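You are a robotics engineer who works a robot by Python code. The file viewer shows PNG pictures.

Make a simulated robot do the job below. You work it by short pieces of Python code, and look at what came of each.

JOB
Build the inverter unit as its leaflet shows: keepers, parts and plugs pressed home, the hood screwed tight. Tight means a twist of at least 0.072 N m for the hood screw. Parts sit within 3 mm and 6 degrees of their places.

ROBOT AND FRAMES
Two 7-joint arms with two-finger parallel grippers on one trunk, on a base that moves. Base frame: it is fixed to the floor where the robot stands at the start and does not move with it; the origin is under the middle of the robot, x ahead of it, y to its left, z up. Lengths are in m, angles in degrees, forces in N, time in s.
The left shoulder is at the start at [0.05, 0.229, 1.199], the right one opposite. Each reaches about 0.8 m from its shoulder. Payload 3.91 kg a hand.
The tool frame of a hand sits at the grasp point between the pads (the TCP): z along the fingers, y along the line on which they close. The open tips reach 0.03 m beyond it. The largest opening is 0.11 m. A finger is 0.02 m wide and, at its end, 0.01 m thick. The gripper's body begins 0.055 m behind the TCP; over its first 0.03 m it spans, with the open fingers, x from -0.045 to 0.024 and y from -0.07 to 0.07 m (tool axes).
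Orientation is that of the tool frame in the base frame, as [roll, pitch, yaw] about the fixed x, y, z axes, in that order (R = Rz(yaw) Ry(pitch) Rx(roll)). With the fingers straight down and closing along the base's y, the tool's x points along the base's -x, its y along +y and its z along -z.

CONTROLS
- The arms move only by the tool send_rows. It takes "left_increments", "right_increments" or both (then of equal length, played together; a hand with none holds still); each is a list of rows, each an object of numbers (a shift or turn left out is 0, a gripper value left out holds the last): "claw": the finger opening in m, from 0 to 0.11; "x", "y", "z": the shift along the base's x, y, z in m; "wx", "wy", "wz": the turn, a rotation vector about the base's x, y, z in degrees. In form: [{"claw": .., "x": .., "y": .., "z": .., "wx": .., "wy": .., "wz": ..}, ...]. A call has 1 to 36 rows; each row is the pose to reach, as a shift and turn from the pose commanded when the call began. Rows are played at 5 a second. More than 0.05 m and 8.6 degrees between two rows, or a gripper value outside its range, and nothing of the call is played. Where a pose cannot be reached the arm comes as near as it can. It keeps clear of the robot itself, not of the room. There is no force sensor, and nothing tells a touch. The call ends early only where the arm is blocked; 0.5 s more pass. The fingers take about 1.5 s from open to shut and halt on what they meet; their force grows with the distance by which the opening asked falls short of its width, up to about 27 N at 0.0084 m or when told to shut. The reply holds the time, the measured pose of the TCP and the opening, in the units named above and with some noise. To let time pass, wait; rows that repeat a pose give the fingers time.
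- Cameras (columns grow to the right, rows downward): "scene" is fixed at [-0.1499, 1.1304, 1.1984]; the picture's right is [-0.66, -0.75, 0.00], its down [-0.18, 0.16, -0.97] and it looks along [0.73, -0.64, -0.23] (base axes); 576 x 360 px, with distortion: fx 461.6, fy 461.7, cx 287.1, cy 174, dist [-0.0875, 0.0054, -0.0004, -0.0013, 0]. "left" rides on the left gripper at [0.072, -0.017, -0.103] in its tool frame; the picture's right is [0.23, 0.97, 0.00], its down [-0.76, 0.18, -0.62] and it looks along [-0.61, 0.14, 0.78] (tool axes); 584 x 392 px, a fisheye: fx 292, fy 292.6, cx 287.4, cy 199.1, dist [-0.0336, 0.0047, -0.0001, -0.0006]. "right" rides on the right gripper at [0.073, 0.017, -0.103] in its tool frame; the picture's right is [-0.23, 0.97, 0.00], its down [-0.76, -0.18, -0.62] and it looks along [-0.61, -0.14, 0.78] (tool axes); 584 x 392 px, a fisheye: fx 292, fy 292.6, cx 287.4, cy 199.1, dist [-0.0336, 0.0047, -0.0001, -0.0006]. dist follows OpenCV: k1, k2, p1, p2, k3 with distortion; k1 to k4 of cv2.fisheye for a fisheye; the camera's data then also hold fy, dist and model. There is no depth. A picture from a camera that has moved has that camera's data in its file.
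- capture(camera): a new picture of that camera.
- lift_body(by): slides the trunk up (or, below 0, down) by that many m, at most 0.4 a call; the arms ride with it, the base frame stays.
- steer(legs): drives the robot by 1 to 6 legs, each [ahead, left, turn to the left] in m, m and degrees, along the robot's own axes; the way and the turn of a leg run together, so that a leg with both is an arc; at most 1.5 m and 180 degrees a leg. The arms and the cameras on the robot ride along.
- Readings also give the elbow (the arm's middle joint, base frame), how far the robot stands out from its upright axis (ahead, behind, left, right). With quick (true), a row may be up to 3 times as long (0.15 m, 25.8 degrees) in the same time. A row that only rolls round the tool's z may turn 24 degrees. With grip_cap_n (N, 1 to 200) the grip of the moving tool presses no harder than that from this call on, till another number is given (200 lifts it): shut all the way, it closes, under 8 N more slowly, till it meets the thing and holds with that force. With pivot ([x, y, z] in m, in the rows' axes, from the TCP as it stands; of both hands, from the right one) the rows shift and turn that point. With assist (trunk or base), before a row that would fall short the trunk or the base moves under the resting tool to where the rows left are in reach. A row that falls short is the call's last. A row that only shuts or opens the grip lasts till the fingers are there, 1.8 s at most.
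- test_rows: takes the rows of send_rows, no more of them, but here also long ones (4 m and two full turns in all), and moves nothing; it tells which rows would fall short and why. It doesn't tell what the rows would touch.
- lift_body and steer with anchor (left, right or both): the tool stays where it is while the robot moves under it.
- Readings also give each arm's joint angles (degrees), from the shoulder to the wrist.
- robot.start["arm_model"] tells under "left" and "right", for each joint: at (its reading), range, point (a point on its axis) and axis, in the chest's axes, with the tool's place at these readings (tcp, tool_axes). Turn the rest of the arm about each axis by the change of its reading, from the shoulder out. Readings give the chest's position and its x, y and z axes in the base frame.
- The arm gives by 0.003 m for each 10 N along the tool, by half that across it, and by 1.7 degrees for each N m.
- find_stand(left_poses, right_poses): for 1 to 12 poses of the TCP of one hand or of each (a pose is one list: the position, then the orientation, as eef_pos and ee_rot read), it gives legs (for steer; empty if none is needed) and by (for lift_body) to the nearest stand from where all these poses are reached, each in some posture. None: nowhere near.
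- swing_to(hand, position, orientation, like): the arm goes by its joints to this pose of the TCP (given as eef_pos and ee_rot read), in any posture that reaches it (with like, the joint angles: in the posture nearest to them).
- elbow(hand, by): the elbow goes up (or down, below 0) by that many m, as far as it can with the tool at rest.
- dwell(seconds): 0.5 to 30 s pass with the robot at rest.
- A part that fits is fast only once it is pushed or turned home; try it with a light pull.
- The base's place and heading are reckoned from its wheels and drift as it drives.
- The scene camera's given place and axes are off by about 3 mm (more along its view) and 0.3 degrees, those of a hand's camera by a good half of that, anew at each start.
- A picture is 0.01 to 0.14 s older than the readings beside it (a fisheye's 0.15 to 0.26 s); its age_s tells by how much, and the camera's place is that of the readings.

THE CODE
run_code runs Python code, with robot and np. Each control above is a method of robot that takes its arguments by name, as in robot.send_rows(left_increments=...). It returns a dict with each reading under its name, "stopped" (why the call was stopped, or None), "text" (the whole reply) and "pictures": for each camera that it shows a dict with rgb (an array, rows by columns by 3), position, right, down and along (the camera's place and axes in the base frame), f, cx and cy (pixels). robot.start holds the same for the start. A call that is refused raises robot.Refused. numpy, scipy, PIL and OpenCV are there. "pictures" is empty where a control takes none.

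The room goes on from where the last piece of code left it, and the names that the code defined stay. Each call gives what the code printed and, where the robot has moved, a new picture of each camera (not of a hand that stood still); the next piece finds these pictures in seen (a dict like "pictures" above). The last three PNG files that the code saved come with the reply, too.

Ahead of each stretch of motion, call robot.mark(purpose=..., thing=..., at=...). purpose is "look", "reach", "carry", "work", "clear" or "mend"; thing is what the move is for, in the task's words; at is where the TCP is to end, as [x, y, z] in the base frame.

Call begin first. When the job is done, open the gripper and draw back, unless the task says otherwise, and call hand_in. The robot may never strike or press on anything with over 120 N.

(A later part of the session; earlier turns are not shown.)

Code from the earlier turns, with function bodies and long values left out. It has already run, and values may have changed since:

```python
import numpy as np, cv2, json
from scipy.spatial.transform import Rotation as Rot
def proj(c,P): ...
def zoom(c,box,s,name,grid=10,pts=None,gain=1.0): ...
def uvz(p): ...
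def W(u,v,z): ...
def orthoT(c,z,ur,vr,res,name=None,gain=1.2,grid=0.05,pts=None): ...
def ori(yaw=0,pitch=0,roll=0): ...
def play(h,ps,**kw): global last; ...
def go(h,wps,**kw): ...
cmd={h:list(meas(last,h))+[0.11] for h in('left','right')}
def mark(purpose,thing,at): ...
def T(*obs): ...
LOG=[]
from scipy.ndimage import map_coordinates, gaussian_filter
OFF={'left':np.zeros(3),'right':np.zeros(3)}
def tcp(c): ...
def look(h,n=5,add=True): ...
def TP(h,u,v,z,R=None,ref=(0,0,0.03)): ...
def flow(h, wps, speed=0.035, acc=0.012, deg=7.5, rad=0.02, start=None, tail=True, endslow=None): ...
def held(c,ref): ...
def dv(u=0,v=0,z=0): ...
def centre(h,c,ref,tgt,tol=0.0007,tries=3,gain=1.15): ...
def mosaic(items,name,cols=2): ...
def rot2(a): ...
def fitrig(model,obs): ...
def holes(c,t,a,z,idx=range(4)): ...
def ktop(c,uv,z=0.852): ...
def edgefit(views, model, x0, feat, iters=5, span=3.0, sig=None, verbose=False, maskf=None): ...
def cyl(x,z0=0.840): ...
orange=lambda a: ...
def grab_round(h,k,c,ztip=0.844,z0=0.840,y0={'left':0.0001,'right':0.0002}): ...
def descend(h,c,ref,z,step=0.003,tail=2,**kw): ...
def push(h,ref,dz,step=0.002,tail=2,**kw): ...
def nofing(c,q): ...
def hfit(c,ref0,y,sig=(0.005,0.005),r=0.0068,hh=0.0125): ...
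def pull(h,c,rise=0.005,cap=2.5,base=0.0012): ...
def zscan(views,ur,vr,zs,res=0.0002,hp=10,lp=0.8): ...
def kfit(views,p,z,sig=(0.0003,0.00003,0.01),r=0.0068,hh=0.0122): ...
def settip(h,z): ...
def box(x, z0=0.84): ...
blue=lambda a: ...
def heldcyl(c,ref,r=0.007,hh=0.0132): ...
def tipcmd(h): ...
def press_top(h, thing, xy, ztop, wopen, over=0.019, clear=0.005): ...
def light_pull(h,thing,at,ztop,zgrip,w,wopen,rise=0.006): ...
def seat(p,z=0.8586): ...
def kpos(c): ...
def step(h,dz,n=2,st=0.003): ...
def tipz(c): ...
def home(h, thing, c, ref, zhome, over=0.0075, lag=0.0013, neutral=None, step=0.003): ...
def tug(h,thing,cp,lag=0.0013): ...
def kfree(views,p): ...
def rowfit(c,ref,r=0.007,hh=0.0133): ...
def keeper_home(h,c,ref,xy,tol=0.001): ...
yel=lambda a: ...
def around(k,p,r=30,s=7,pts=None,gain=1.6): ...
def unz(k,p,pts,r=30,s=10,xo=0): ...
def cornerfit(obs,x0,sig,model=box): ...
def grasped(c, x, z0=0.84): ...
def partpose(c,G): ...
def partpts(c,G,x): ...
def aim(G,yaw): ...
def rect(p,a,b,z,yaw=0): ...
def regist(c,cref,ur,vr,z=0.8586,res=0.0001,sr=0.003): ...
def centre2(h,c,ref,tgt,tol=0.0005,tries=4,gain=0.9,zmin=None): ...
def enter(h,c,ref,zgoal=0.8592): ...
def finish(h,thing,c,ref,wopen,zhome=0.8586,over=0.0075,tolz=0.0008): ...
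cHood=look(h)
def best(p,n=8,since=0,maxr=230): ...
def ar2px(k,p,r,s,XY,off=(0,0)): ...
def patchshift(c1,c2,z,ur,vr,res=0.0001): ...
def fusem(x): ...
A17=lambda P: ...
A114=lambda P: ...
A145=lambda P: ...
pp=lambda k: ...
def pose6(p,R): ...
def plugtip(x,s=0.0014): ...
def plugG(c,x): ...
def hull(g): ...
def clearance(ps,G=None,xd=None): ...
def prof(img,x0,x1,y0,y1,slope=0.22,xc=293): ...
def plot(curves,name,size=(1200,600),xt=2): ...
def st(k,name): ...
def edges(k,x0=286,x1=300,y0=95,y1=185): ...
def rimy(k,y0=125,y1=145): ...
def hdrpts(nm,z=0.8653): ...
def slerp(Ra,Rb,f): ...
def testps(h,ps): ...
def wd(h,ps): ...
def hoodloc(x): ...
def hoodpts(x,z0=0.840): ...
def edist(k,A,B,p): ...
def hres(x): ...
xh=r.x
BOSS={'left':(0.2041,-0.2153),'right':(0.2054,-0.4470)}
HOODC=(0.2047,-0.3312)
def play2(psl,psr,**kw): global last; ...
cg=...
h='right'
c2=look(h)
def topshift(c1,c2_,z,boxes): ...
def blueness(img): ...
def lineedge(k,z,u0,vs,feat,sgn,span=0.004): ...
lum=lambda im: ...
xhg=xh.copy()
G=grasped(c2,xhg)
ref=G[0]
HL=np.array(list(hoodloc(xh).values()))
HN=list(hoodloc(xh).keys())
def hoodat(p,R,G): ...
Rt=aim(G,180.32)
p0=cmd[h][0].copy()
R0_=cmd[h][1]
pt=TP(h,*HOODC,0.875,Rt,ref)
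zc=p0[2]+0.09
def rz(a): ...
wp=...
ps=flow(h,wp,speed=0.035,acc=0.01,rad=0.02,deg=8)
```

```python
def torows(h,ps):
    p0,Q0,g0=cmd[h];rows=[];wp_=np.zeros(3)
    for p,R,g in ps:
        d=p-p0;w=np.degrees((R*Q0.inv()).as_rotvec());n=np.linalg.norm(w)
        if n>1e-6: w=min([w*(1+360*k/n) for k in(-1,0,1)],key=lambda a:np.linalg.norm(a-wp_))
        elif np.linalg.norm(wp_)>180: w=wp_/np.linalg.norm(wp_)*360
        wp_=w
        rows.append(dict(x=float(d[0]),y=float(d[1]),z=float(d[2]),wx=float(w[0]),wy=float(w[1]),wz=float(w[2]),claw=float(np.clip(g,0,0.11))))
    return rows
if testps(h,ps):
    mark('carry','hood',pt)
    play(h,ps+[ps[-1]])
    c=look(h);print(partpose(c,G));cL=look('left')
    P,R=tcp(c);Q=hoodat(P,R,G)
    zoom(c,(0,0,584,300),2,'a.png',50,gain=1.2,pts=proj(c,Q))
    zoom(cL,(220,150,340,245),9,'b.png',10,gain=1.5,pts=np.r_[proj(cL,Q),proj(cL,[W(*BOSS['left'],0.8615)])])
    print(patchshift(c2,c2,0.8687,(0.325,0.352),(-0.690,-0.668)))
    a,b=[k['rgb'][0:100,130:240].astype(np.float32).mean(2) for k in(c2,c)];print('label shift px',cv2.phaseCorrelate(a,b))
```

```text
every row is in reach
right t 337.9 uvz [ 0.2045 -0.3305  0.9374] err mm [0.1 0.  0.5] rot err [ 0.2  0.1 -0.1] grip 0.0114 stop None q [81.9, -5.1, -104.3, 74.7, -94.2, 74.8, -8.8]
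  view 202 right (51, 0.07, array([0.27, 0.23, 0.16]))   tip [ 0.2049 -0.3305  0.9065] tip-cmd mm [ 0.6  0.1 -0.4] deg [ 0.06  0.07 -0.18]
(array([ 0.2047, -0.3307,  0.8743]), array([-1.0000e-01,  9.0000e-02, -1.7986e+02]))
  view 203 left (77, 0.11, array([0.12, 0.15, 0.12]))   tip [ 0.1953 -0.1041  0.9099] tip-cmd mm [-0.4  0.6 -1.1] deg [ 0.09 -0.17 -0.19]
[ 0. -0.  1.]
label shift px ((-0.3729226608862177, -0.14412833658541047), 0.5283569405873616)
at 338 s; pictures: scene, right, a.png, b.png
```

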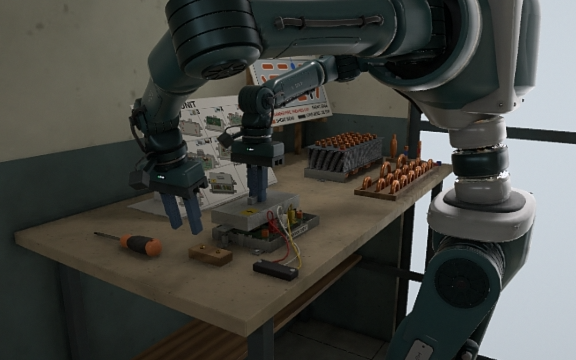

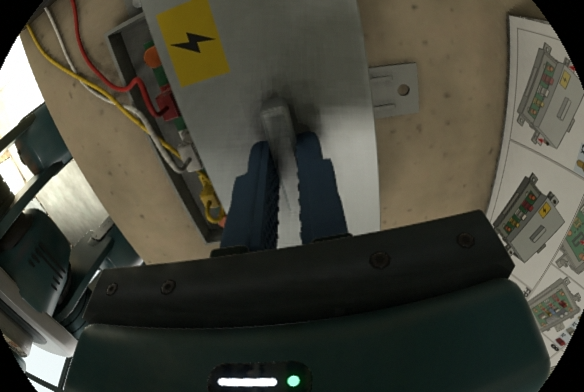

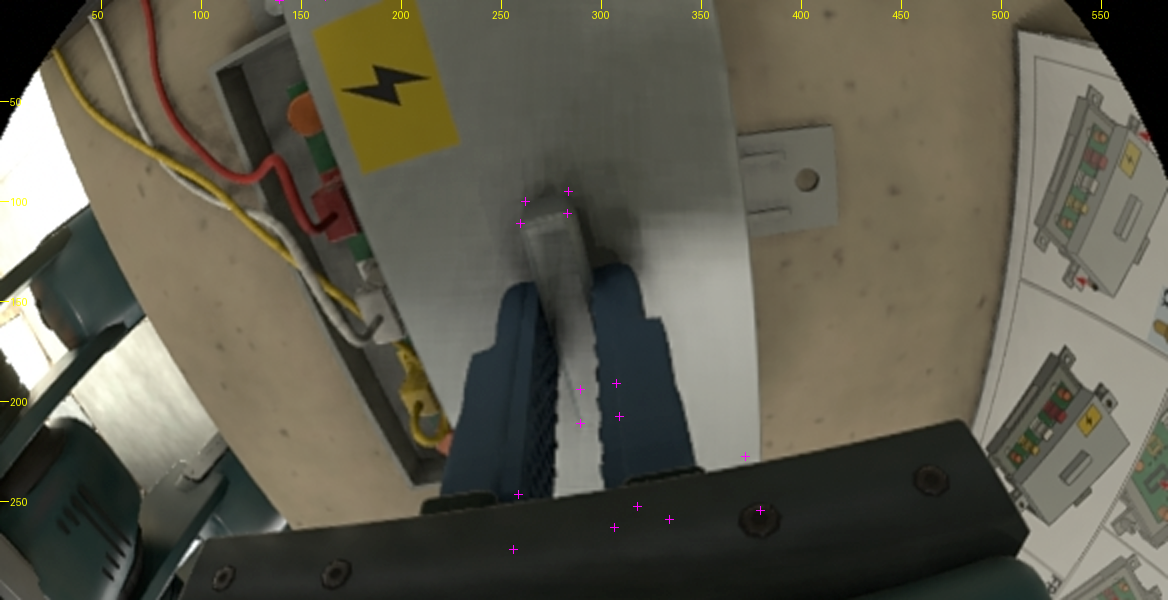

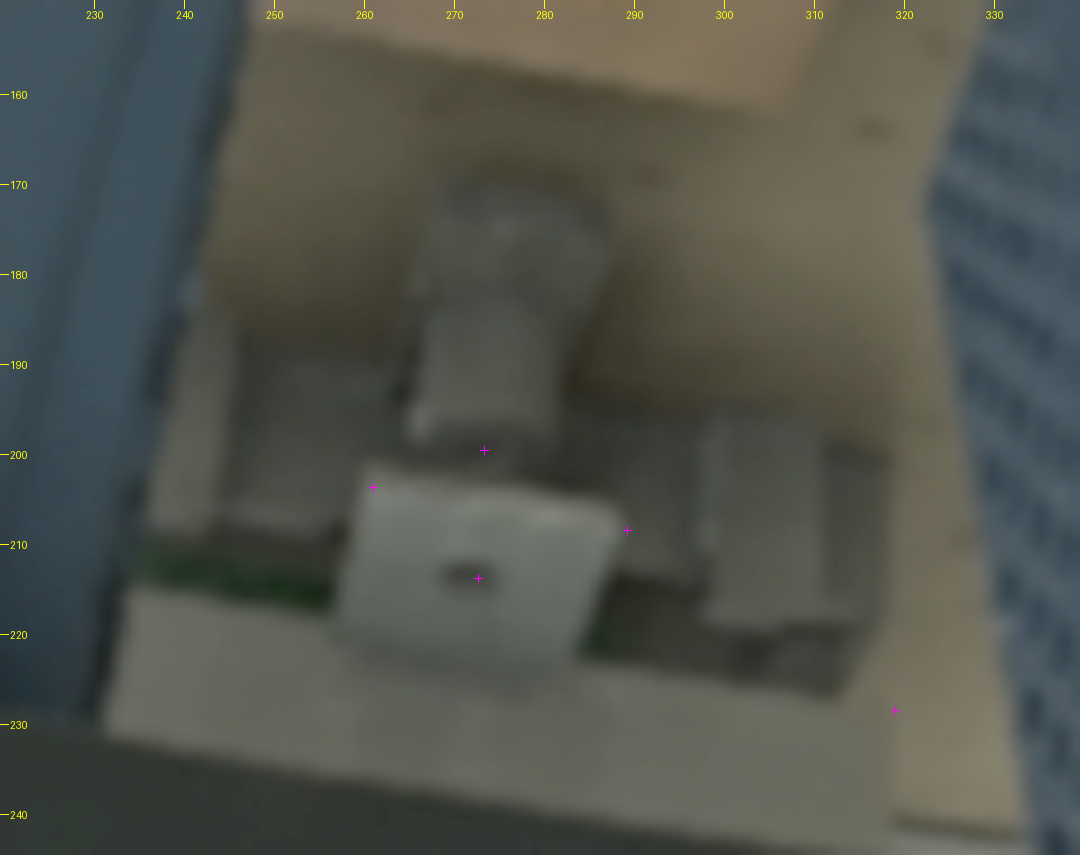

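```python
mark('carry','hood',TP(h,*HOODC,0.8615,None,ref))
c,e=centre2(h,c,ref,(*HOODC,0.8700),tol=0.0006,tries=3,gain=0.7);print(partpose(c,G));cL=look('left')
P,R=tcp(c);Q=hoodat(P,R,G)
zoom(cL,(220,150,340,245),9,'b.png',10,gain=1.7,pts=np.r_[proj(cL,Q),proj(cL,[W(*BOSS['left'],0.8615)])])
```

```text
right t 338.8 uvz [ 0.2054 -0.3325  0.9333] err mm [ 1.  -1.5  0.7] rot err [ 0.2  0.1 -0.1] grip 0.0114 stop None q [81.6, -5.0, -104.5, 74.4, -94.4, 74.6, -9.1]
  view 204 right (51, 0.09, array([0.27, 0.24, 0.16]))   tip [ 0.2056 -0.3314  0.9039] tip-cmd mm [ 1.2 -0.3  1.3] deg [ 0.1  -0.   -0.17]
   miss mm [ 0.7 -0.4  1.7]
right t 339.5 uvz [ 0.2052 -0.3323  0.9333] err mm [ 1.3 -1.6  0.7] rot err [ 0.2  0.1 -0.1] grip 0.0114 stop None q [81.6, -5.0, -104.5, 74.4, -94.4, 74.5, -9.0]
  view 205 right (48, 0.08, array([0.28, 0.24, 0.16]))   tip [ 0.2056 -0.3314  0.9033] tip-cmd mm [ 1.7 -0.6  0.6] deg [ 0.1   0.01 -0.15]
   miss mm [ 0.8 -0.4  1. ]
right t 340.2 uvz [ 0.2038 -0.3305  0.9314] err mm [ 0.4  0.  -1.2] rot err [ 0.2  0.1 -0.2] grip 0.0114 stop None q [81.6, -5.2, -104.6, 74.5, -94.4, 74.5, -8.8]
  view 206 right (54, 0.08, array([0.27, 0.22, 0.15]))   tip [ 0.2042 -0.3308  0.9034] tip-cmd mm [ 0.9 -0.3  0.8] deg [ 0.14 -0.04 -0.18]
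   miss mm [-0.6  0.3  1.2]
(array([ 0.2041, -0.3309,  0.8712]), array([ 6.0000e-02,  2.1000e-01, -1.7986e+02]))
  view 207 left (80, 0.1, array([0.12, 0.15, 0.12]))   tip [ 0.1952 -0.1041  0.91  ] tip-cmd mm [-0.5  0.6 -1. ] deg [ 0.09 -0.17 -0.2 ]
at 340 s; pictures: scene, right, b.png
```

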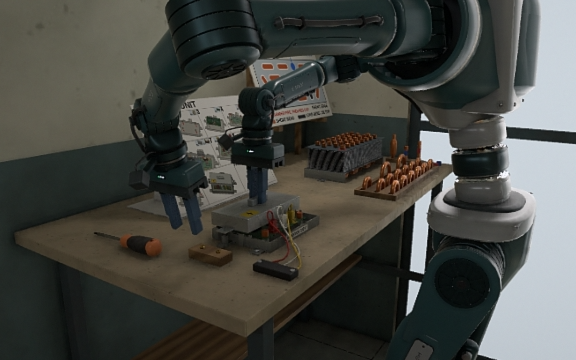

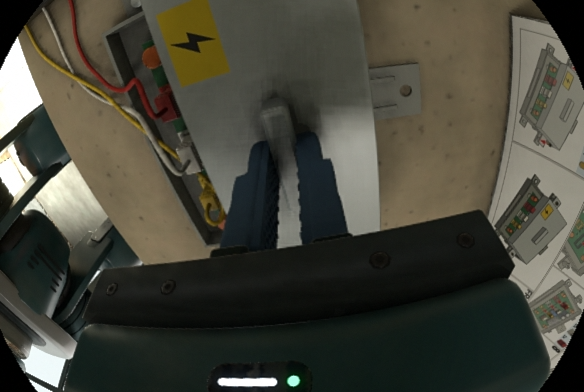

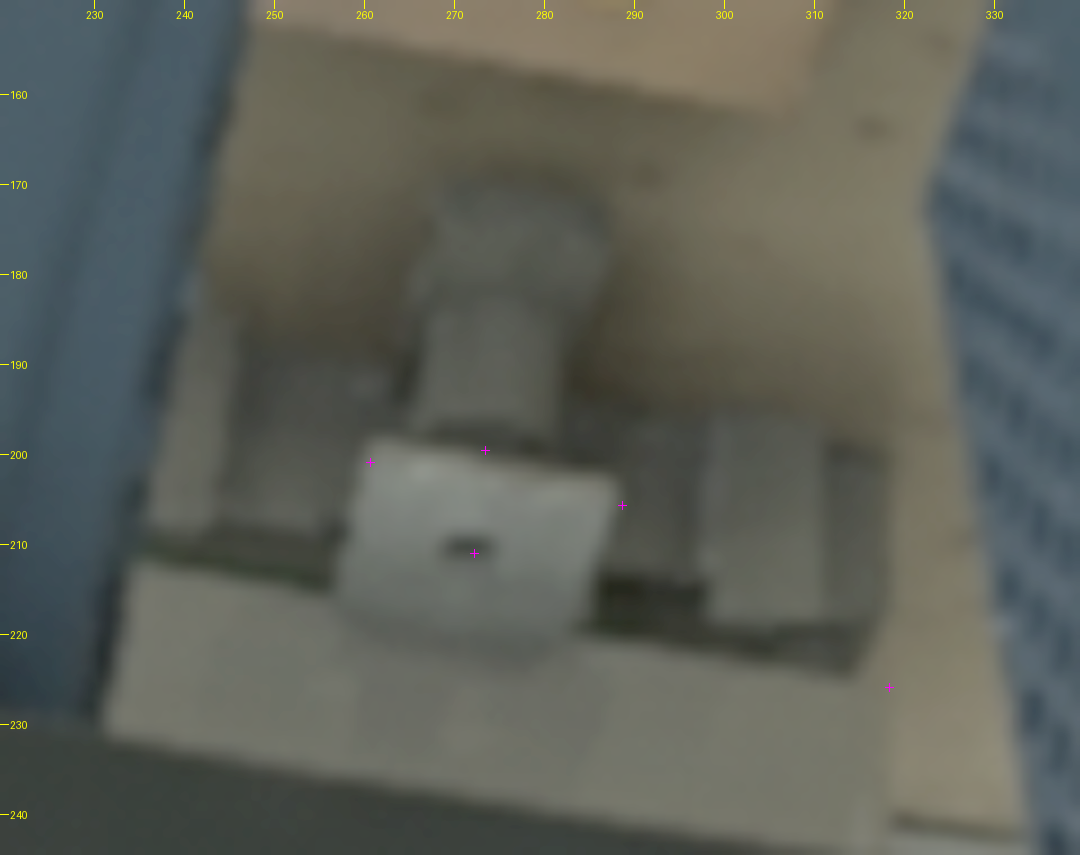

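```python
pb=cmd[h][0].copy()
go(h,[(pb+dv(0.0004,-0.0001,-0.002),None,None),(pb+dv(0.0004,-0.0001,-0.0105),None,None,0.0018),(None,None,None),(None,None,None)])
c=look(h);print(partpose(c,G));cL=look('left')
P,R=tcp(c);Q=hoodat(P,R,G)
zoom(cL,(220,150,340,245),9,'b.png',10,gain=1.7,pts=np.r_[proj(cL,Q),proj(cL,[W(*BOSS['left'],0.8615)])])
a,b=[k['rgb'][0:100,130:240].astype(np.float32).mean(2) for k in(c2,c)];print('label shift px',cv2.phaseCorrelate(a,b))
```

```text
right t 341.9 uvz [ 0.2055 -0.3305  0.9258] err mm [1.7 0.1 3.7] rot err [ 0.7  0.1 -0.1] grip 0.0114 stop None q [80.8, -5.0, -104.9, 74.1, -95.0, 73.5, -9.1]
  view 208 right (46, 0.09, array([0.3 , 0.25, 0.17]))   tip [ 0.205  -0.3302  0.8966] tip-cmd mm [1.3 0.4 4.4] deg [ 0.65 -0.09 -0.15]
(array([ 0.2049, -0.33  ,  0.8643]), array([ 1.5000e-01,  1.0300e+00, -1.7982e+02]))
  view 209 left (77, 0.11, array([0.12, 0.15, 0.13]))   tip [ 0.195  -0.1043  0.9102] tip-cmd mm [-0.7  0.4 -0.8] deg [ 0.11 -0.21 -0.19]
label shift px ((-0.16463344455183204, -0.3259793313237296), 0.4936682669321696)
at 342 s; pictures: scene, right, b.png
```

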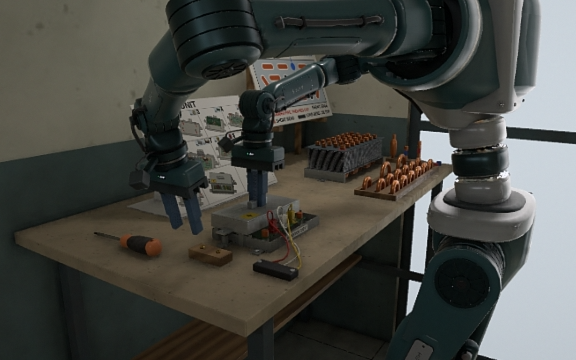

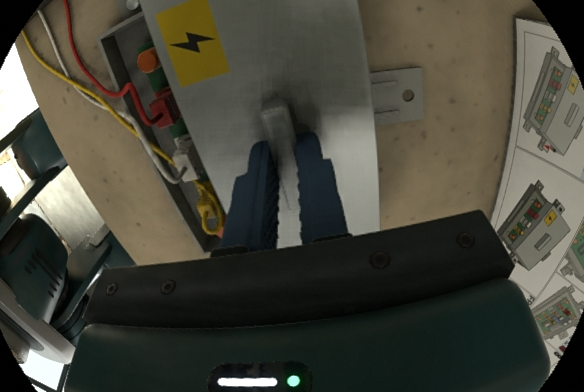

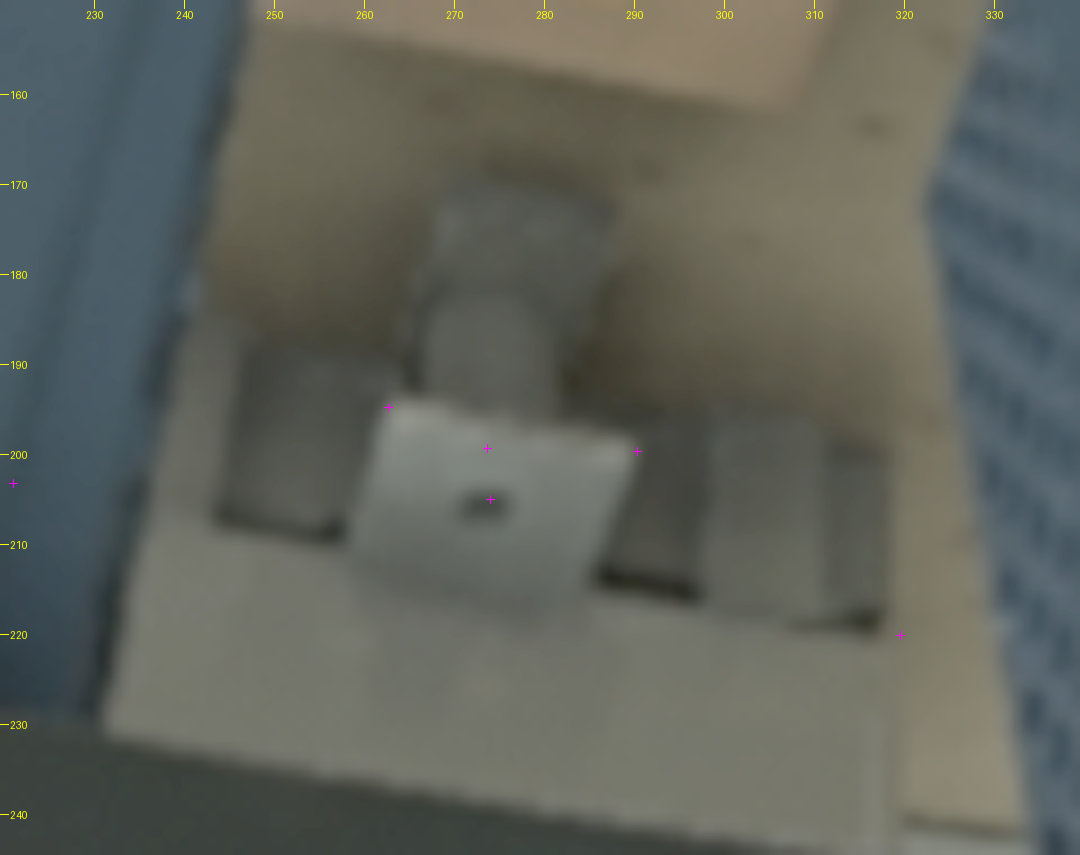

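```python
pb=cmd[h][0].copy()
go(h,[(pb+dv(0,-0.0003,0.004),None,None,0.005),(pb+dv(0,-0.0013,0.004),None,None),(None,None,None),(pb+dv(0,-0.0013,0.0),None,None,0.0014),(None,None,None),(None,None,None)])
c=look(h);print(partpose(c,G));cL=look('left')
P,R=tcp(c);Q=hoodat(P,R,G)
zoom(cL,(220,150,340,245),9,'b.png',10,gain=1.7,pts=np.r_[proj(cL,Q),proj(cL,[W(*BOSS['left'],0.8615)])])
```

```text
right t 343.6 uvz [ 0.2043 -0.3316  0.9238] err mm [0.5 0.3 1.7] rot err [-0.3 -0.1 -0. ] grip 0.0114 stop None q [80.7, -5.6, -105.3, 73.5, -95.0, 74.1, -9.2]
  view 210 right (43, 0.08, array([0.33, 0.27, 0.19]))   tip [ 0.2048 -0.3318  0.8938] tip-cmd mm [1.1 0.1 1.6] deg [-0.42 -0.05 -0.04]
(array([ 0.2047, -0.3323,  0.8615]), array([ 8.0000e-02, -6.6000e-01, -1.7971e+02]))
  view 211 left (78, 0.11, array([0.12, 0.15, 0.12]))   tip [ 0.195  -0.104   0.9102] tip-cmd mm [-0.7  0.7 -0.8] deg [ 0.09 -0.21 -0.19]
at 344 s; pictures: scene, b.png
```

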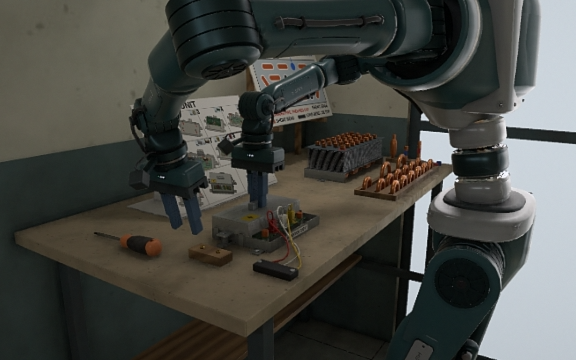

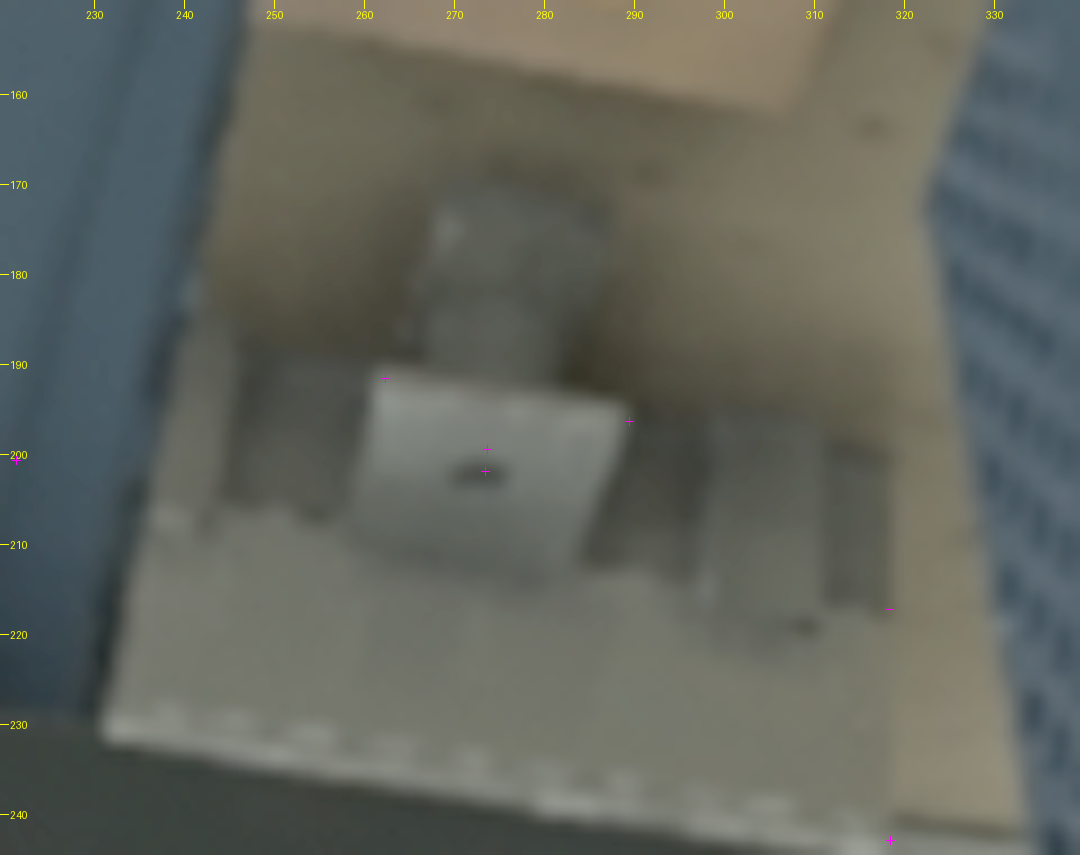

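```python
mark('work','hood',cmd[h][0]+dv(0,0.0007,-0.001))
pb=cmd[h][0].copy()
go(h,[(pb+dv(0,0.0008,-0.0005),None,None),(pb+dv(0,0.0008,-0.004),None,None,0.002),(None,None,None),(None,None,None)])
c=look(h);print(partpose(c,G));cL=look('left')
P,R=tcp(c);Q=hoodat(P,R,G);print({n:uvz(q)[2] for n,q in zip(HN,Q) if n[0]=='b'})
a,b=[k['rgb'][0:100,130:240].astype(np.float32).mean(2) for k in(c2,c)];print('label shift px',cv2.phaseCorrelate(a,b))
zoom(cL,(220,150,340,245),9,'b.png',10,gain=1.7,pts=np.r_[proj(cL,Q),proj(cL,[W(*BOSS['left'],0.8615)])])
```

```text
right t 344.7 uvz [ 0.2043 -0.3316  0.9238] err mm [ 0.5 -0.5  5.7] rot err [-0.3 -0.2 -0. ] grip 0.0114 stop None q [80.6, -5.7, -105.3, 73.3, -95.0, 74.1, -9.3]
  view 212 right (47, 0.09, array([0.29, 0.25, 0.17]))   tip [ 0.2047 -0.3318  0.8938] tip-cmd mm [ 1.  -0.7  5.7] deg [-0.37 -0.11 -0.05]
(array([ 0.2047, -0.3322,  0.8616]), array([ 1.7000e-01, -5.7000e-01, -1.7973e+02]))
  view 213 left (79, 0.12, array([0.12, 0.16, 0.12]))   tip [ 0.1948 -0.1045  0.9104] tip-cmd mm [-0.9  0.2 -0.6] deg [ 0.13 -0.23 -0.2 ]
{'bfl': np.float64(0.8623), 'bfr': np.float64(0.861), 'bbl': np.float64(0.8621), 'bbr': np.float64(0.8608)}
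label shift px ((-0.0022681572358109747, -0.4865542442086408), 0.39269583066304525)
at 345 s; pictures: scene, b.png
```

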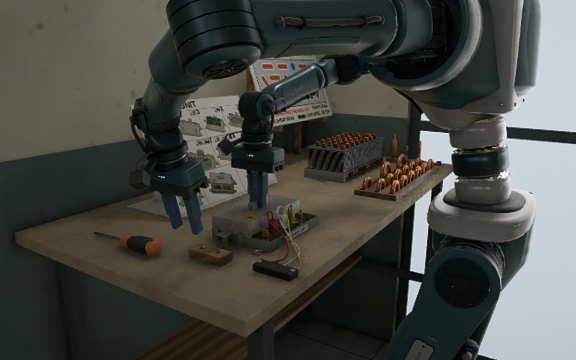

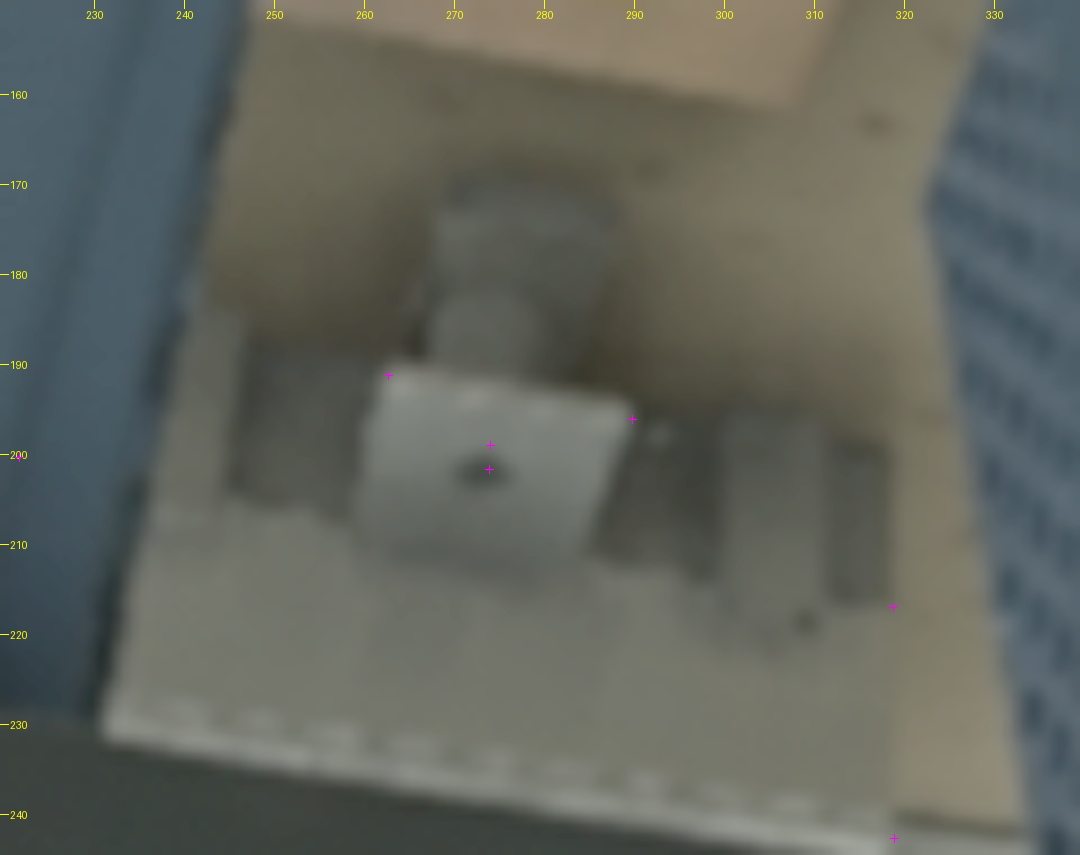

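```python
mark('clear','hood',cmd[h][0]+dv(0,0.0005,0.005))
pb=cmd[h][0].copy()
go(h,[(pb+dv(0,0.0005,0.0047),None,None,0.003),(None,None,None),(None,None,0.022)])
c=look(h);cL=look('left')
zoom(cL,(220,150,340,245),9,'b.png',10,gain=1.7,pts=np.r_[proj(cL,[W(*BOSS['left'],0.8641)])])
zt=0.8615+0.0287
print(patchshift(LOG[212],c,zt,(0.162,0.188),(-0.285,-0.262)))
orthoT(c,zt,(0.14,0.27),(-0.43,-0.25),0.0002,'a.png',grid=0.01,gain=1.2,pts=[uvz(p) for p in rect(HOODC,xh[3],0.06,zt,0.32)]+[uvz(p) for p in rect(HOODC,xh[3],0.03,zt,0.32)])
```

```text
right t 345.8 uvz [ 0.2041 -0.3313  0.9222] err mm [ 0.3 -0.7 -0.6] rot err [-0.2 -0.1 -0.1] grip 0.0214 stop None q [80.6, -5.6, -105.3, 73.4, -95.1, 73.9, -9.1]
  view 214 right (49, 0.08, array([0.29, 0.25, 0.18]))   tip [ 0.2039 -0.3304  0.8928] tip-cmd mm [ 0.2  0.2 -0. ] deg [-0.26 -0.04 -0.1 ]
  view 215 left (78, 0.11, array([0.12, 0.15, 0.12]))   tip [ 0.1951 -0.1043  0.9102] tip-cmd mm [-0.6  0.4 -0.8] deg [ 0.12 -0.18 -0.21]
[-0.04  1.06  0.99]
at 346 s; pictures: scene, right, b.png, a.png
```

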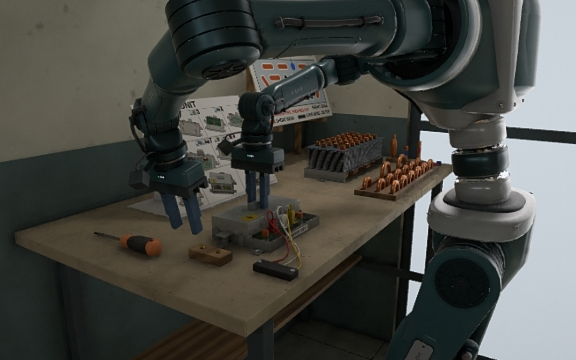

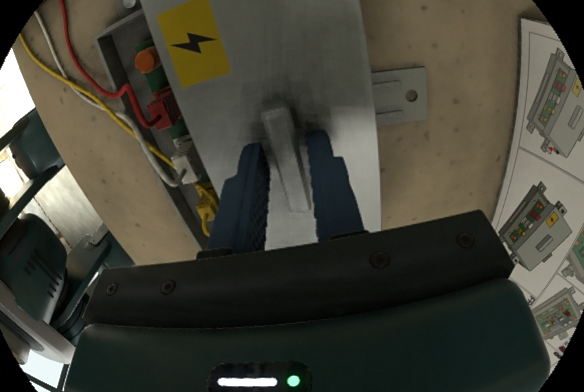

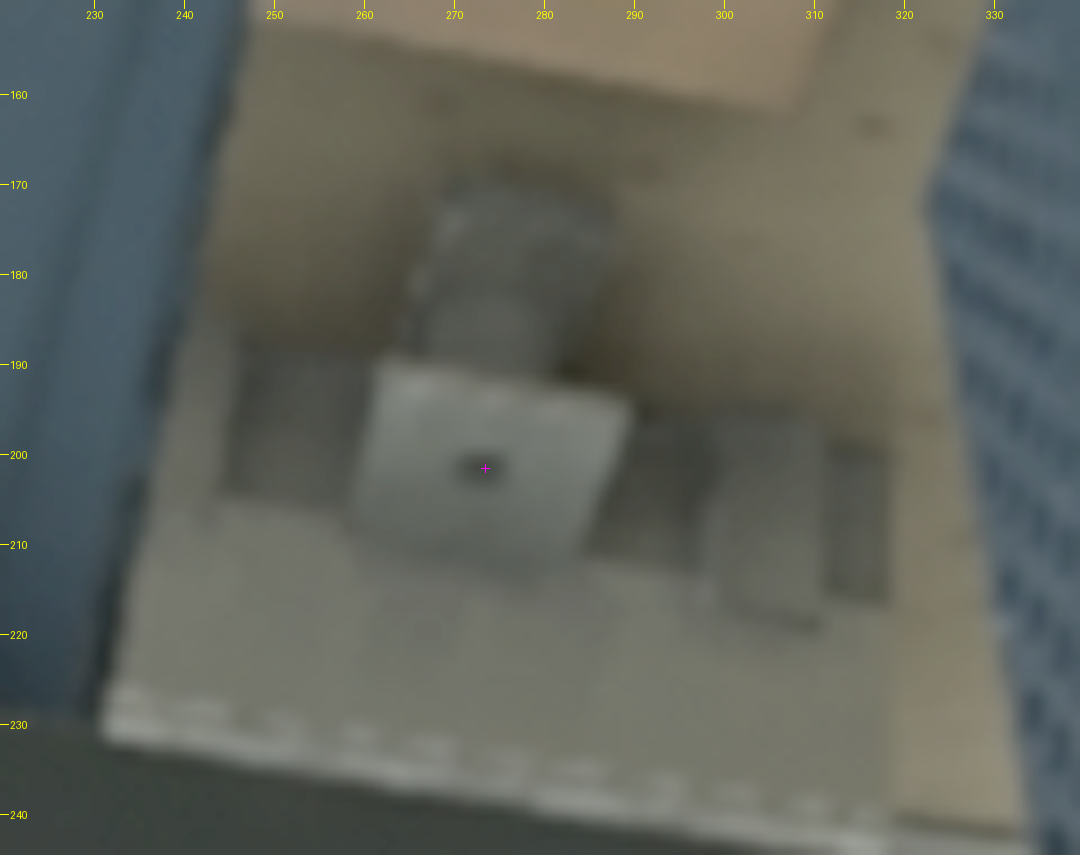

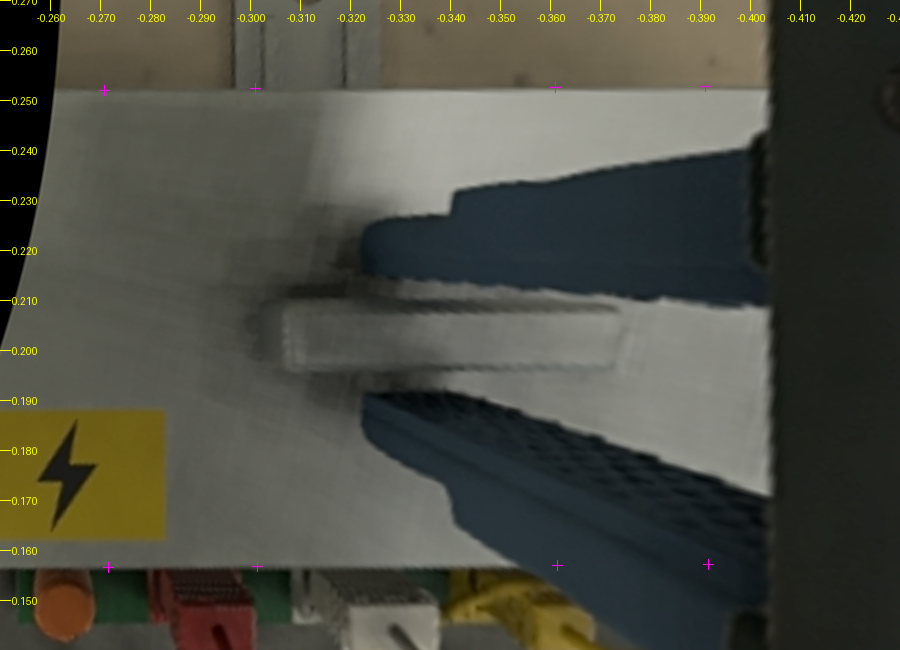

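```python
ks=[LOG[i] for i in (199,74,29,151,198,127)]
mosaic([around(k,(0.205,-0.155,0.862),16,14,gain=1.3) for k in ks],'a.png',3)
ks1=[LOG[i] for i in (138,74,29,188,198,124)]
mosaic([around(k,(0.165,-0.155,0.862),16,14,gain=1.3) for k in ks1],'b.png',3)
mosaic([around(LOG[i],(0.185,-0.155,0.86),36,9,gain=1.5) for i in (174,173)],'c.png',2)
```

```text
at 346 s; pictures: a.png, b.png, c.png
```

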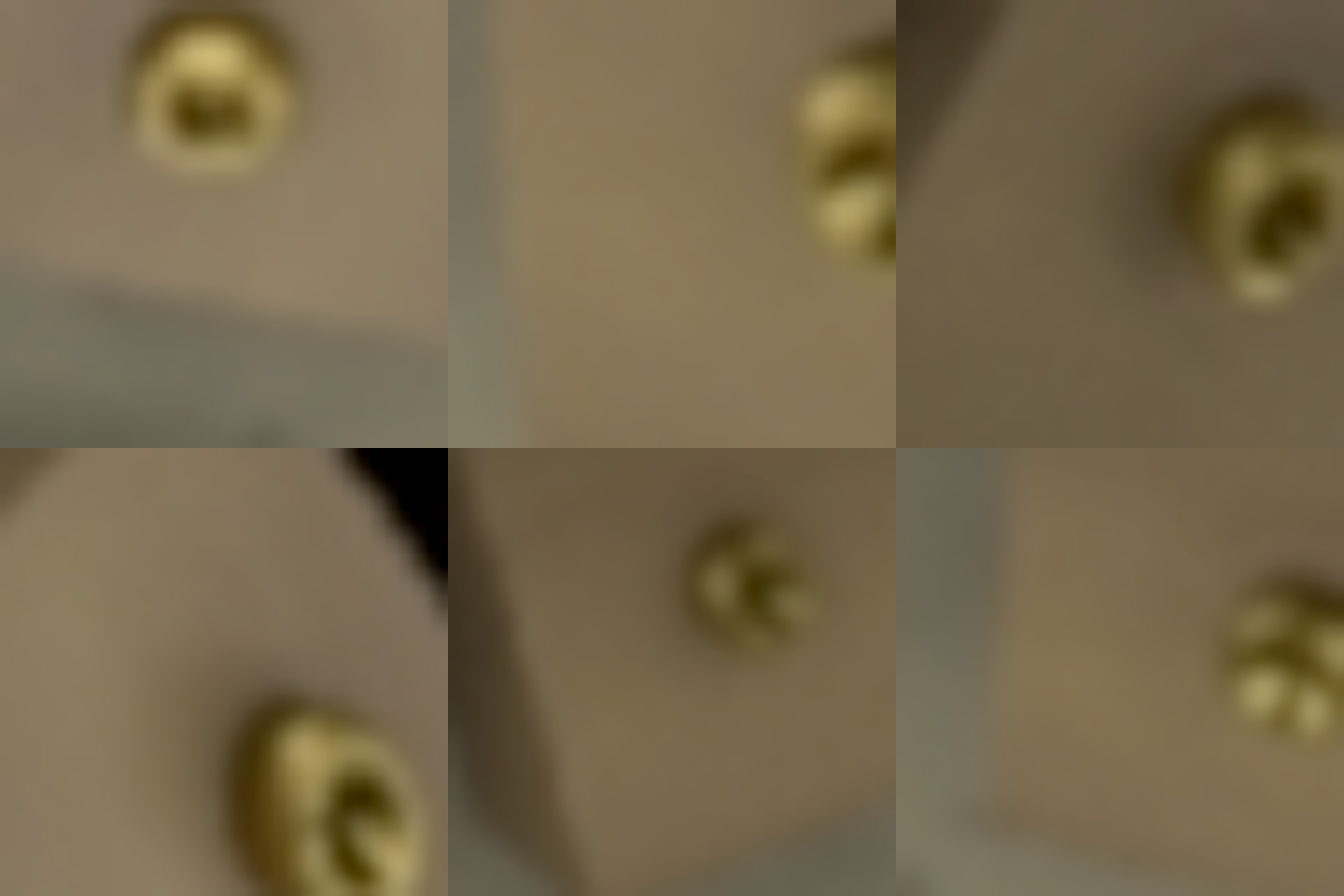

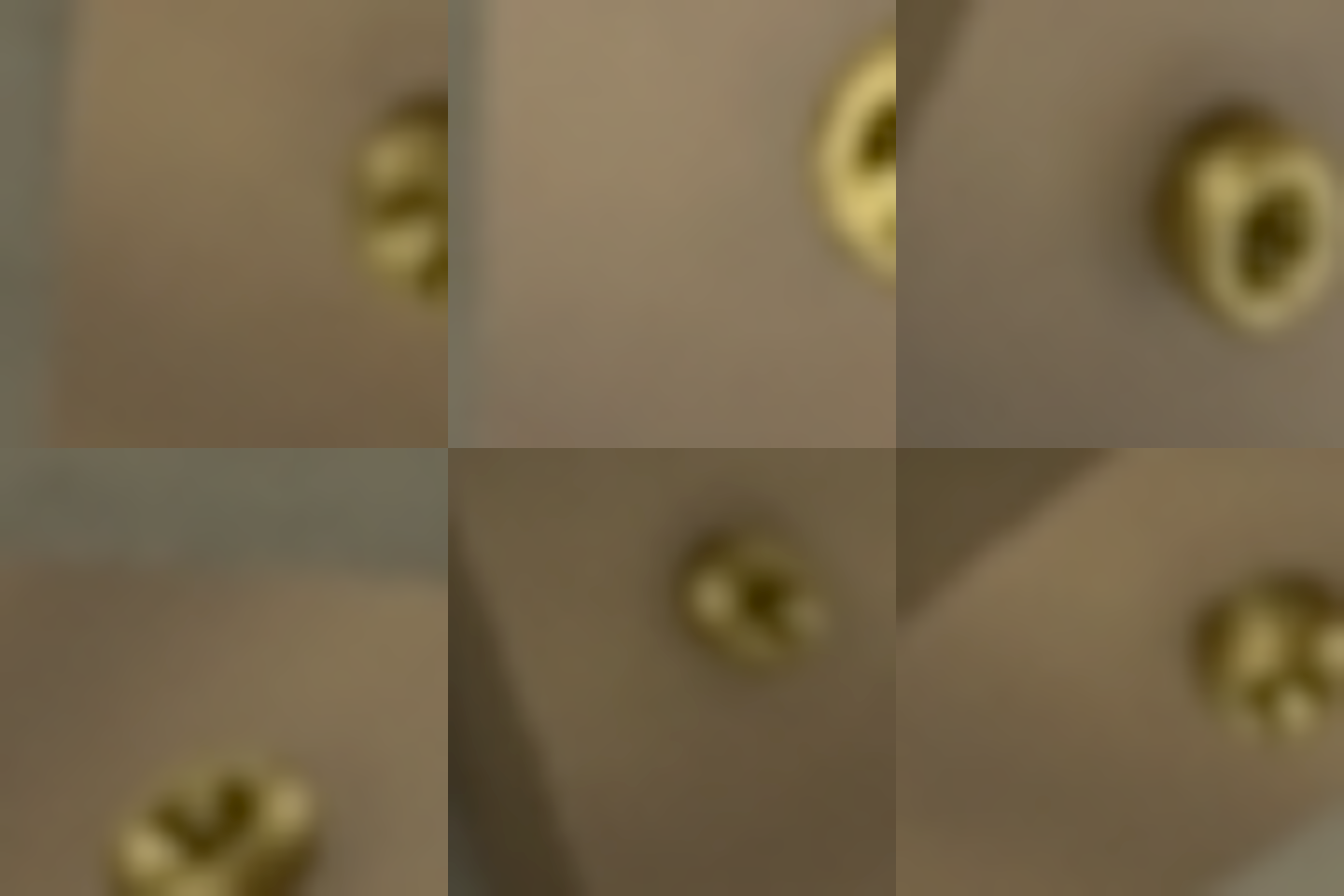

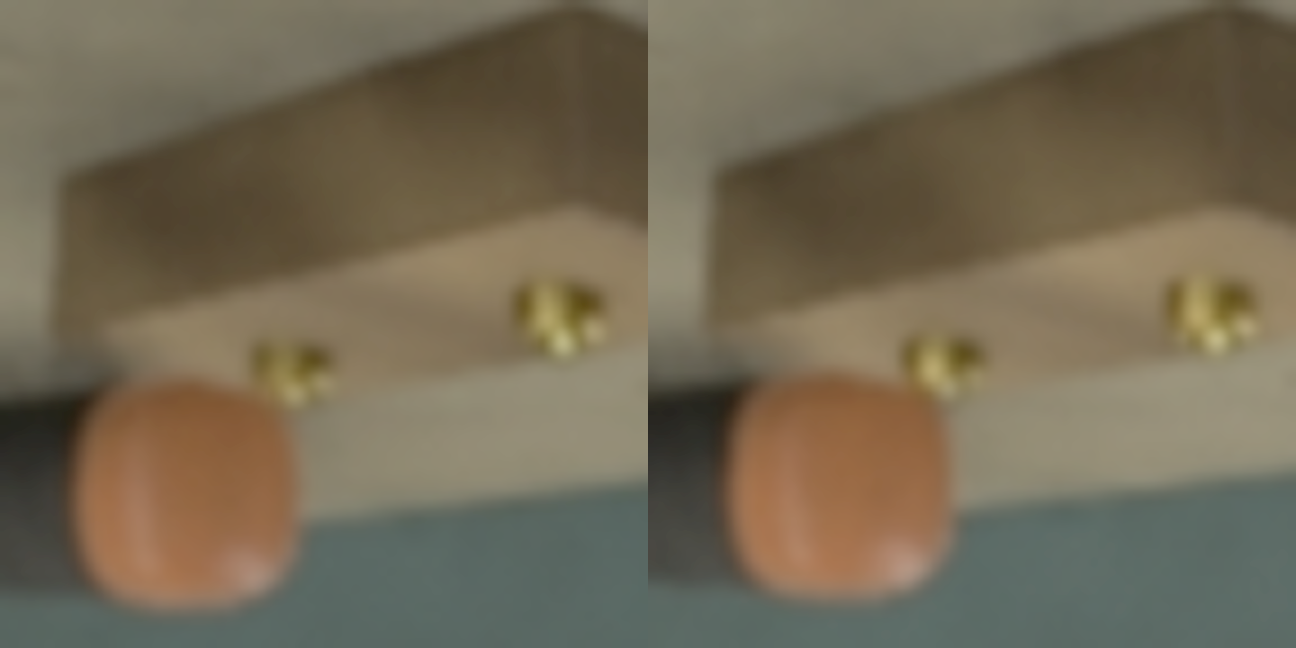

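```python
brass=lambda a:(a[...,1]-a[...,2])/(a.sum(2)+30)
s2=T((LOG[199],ar2px(LOG[199],(0.205,-0.155,0.862),16,14,[(212,112)])[0]),(LOG[29],ar2px(LOG[29],(0.205,-0.155,0.862),16,14,[(1282,215)],(896,0))[0]),(LOG[151],ar2px(LOG[151],(0.205,-0.155,0.862),16,14,[(355,820)],(0,448))[0]),(LOG[198],ar2px(LOG[198],(0.205,-0.155,0.862),16,14,[(758,590)],(448,448))[0]));print(s2)
s1=T((LOG[29],ar2px(LOG[29],(0.165,-0.155,0.862),16,14,[(1275,238)],(896,0))[0]),(LOG[188],ar2px(LOG[188],(0.165,-0.155,0.862),16,14,[(210,815)],(0,448))[0]),(LOG[198],ar2px(LOG[198],(0.165,-0.155,0.862),16,14,[(760,598)],(448,448))[0]));print(s1)
def head(x,n=24):
    a=np.linspace(0,2*np.pi,n,endpoint=False)
    return np.array([W(x[0]+r*np.cos(t),x[1]+r*np.sin(t),z) for r,z in((x[2],x[3]),(x[2],x[3]+0.6*x[4]),(x[2]*0.72,x[3]+x[4])) for t in a])
XS={}
for n,s0,ii in(('s2',s2,(199,74,29,151,127,187,174)),('s1',s1,(138,74,29,188,124,187,174))):
    XS[n],e=edgefit([LOG[i] for i in ii],head,[s0[0][0],s0[0][1],0.0038,s0[0][2]-0.0028,0.003],brass,sig=[0.002,0.002,0.001,0.002,0.002],span=2.5);print(n,XS[n].round(4),e)
# block corners
zoom(LOG[199],(200,85,330,175),8,'a.png',5,gain=1.3)
zoom(LOG[187],(65,15,195,95),8,'b.png',5,gain=1.3)
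mosaic([around(LOG[i],(XS['s2'][0],XS['s2'][1],0.861),12,14,gain=1.3,pts=proj(LOG[i],head(XS['s2'],8))) for i in (199,74,29,151,187,174)],'c.png',3)
```

```text
(array([ 0.2016, -0.1467,  0.8615]), array([-0.1, -0.1,  0.2, -0.1, -0.2, -0.1,  0.3,  0.4]))
(array([ 0.1615, -0.1471,  0.8621]), array([ 0.1, -0.5, -0.2,  0. ,  0.2,  0.4]))
s2 [ 0.2018 -0.1465  0.0044  0.8587  0.0015] 0.21
s1 [ 0.1619 -0.1466  0.0042  0.8584  0.0021] 0.22
at 346 s; pictures: a.png, b.png, c.png
```

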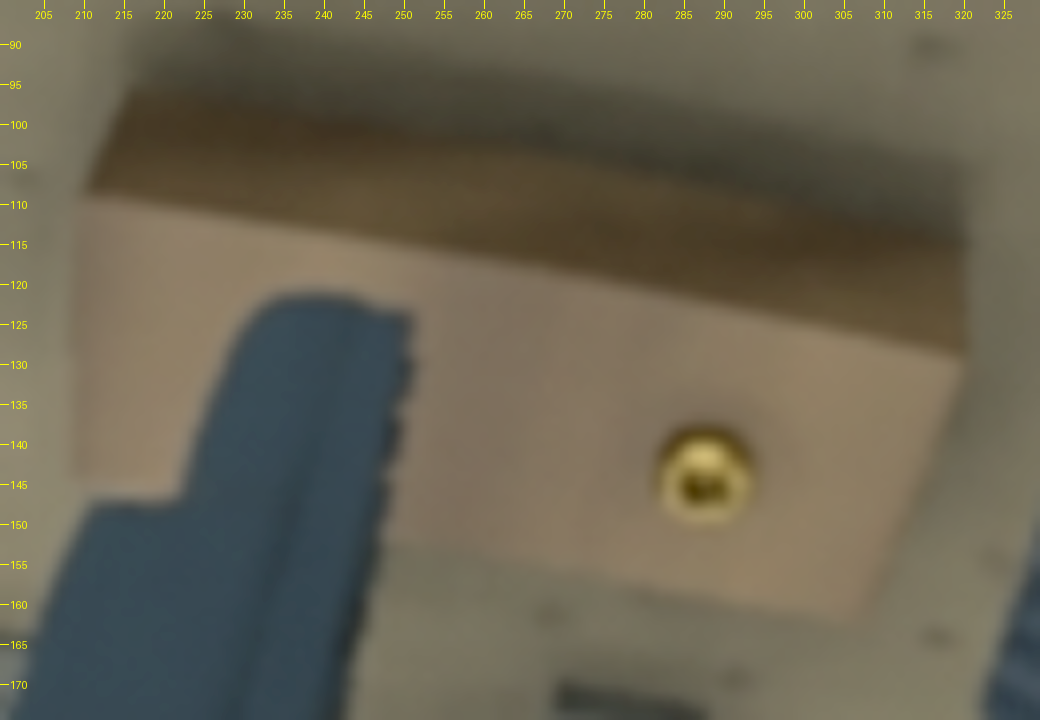

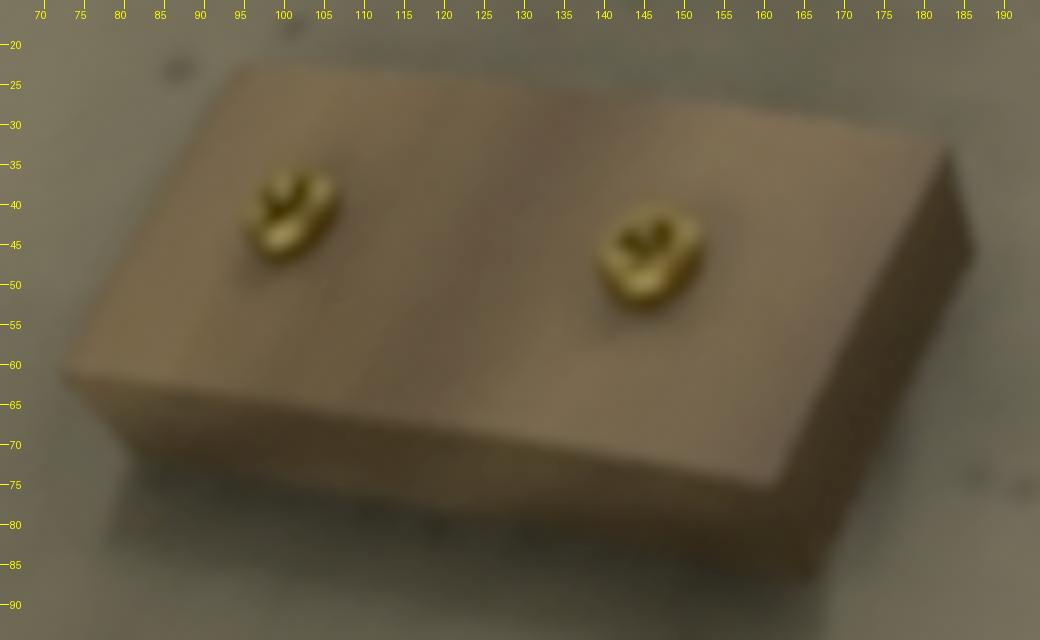

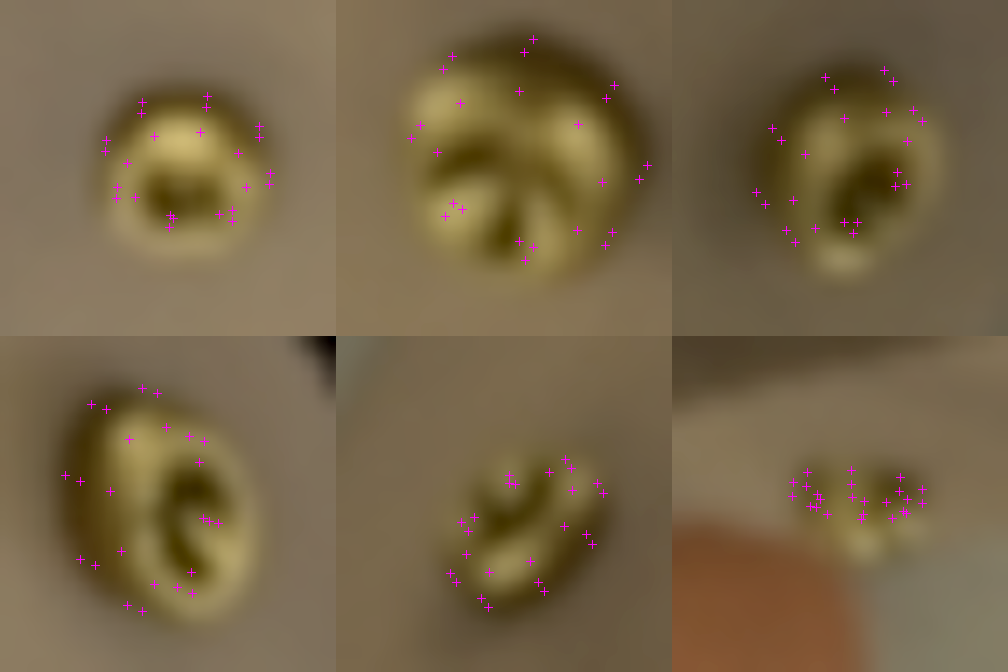

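```python
xblk=cornerfit([(LOG[199],[(210,108.5),(320.3,129.3),(307,162.8),(208.5,145),(216,95.5),(320.5,114.5)]),(LOG[187],[(94.5,22.3),(183.2,32.7),(161.3,75.5),(72,61),(186.5,46),(166.8,87),(81.5,71.5)])],[0.182,-0.1466,0,0.04,0.018,0.018],[0.003,0.003,0.05,0.003,0.003,0.003])
```

```text
[ 0.1819 -0.1468  0.0059  0.0397  0.0178  0.0172] 0.3 0.61
at 346 s; pictures: none, as the robot has not moved
```

```python
S2=(0.2018,-0.1466);S1=(0.1618,-0.1469)
Rr=ori(-90,-45);p0=cmd['right'][0].copy()
psr=flow('right',[(p0+dv(z=0.05),None,None),(TP('right',0.25,-0.61,1.02,Rr),Rr,0.056)],speed=0.04,acc=0.012)
OFF['left']=dv(-0.0006,0.0004,-0.0008)
Rl=ori(-90,0);pl=TP('left',*S2,0.8665,Rl)
psl=flow('left',[(pl+dv(z=0.015),Rl,0.016),(pl,Rl,0.016)],speed=0.02,acc=0.008,rad=0.01)
psl=[tuple(cmd['left'])]*3+psl
if testps('left',psl) and testps('right',psr):
    mark('reach','hood screw',pl)
    play2(psl+[psl[-1]],psr)
    c=look('left');cR=look('right')
    hd=[*S2,0.0042,0.8582,0.0035]
    zoom(c,(245,100,345,200),9,'a.png',5,gain=1.3,pts=proj(c,head(hd,8)))
    around(cR,(*BOSS['right'],0.864),25,14,pts=proj(cR,[W(*BOSS['right'],0.8641)]),gain=1.3).save('b.png')
```

```text
every row is in reach
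every row is in reach
left t 348.9 uvz [ 0.203  -0.1454  0.8979] err mm [0.6 1.6 0.6] rot err [-0.3  0.  -0.2] grip 0.0159 stop None q [79.6, 58.1, -108.6, 104.5, 77.1, -65.0, -40.0]
right t 348.9 uvz [ 0.2494 -0.6313  1.0401] err mm [-0.1 -0.5 -0.8] rot err [-0.2 -0.2 -0.1] grip 0.0559 stop None q [71.9, 61.6, -81.1, 97.6, -58.7, 61.0, -67.1]
  view 216 left (67, 0.11, array([0.12, 0.16, 0.09]))   tip [ 0.2024 -0.1459  0.8678] tip-cmd mm [-0.   1.1  0.5] deg [-0.28  0.09 -0.17]
  view 217 right (92, 0.1, array([0.37, 0.49, 0.35]))   tip [ 0.2499 -0.6107  1.0184] tip-cmd mm [ 0.4 -1.1 -1.3] deg [ 0.01 -0.23 -0.25]
at 349 s; pictures: scene, right, left, a.png, b.png
```

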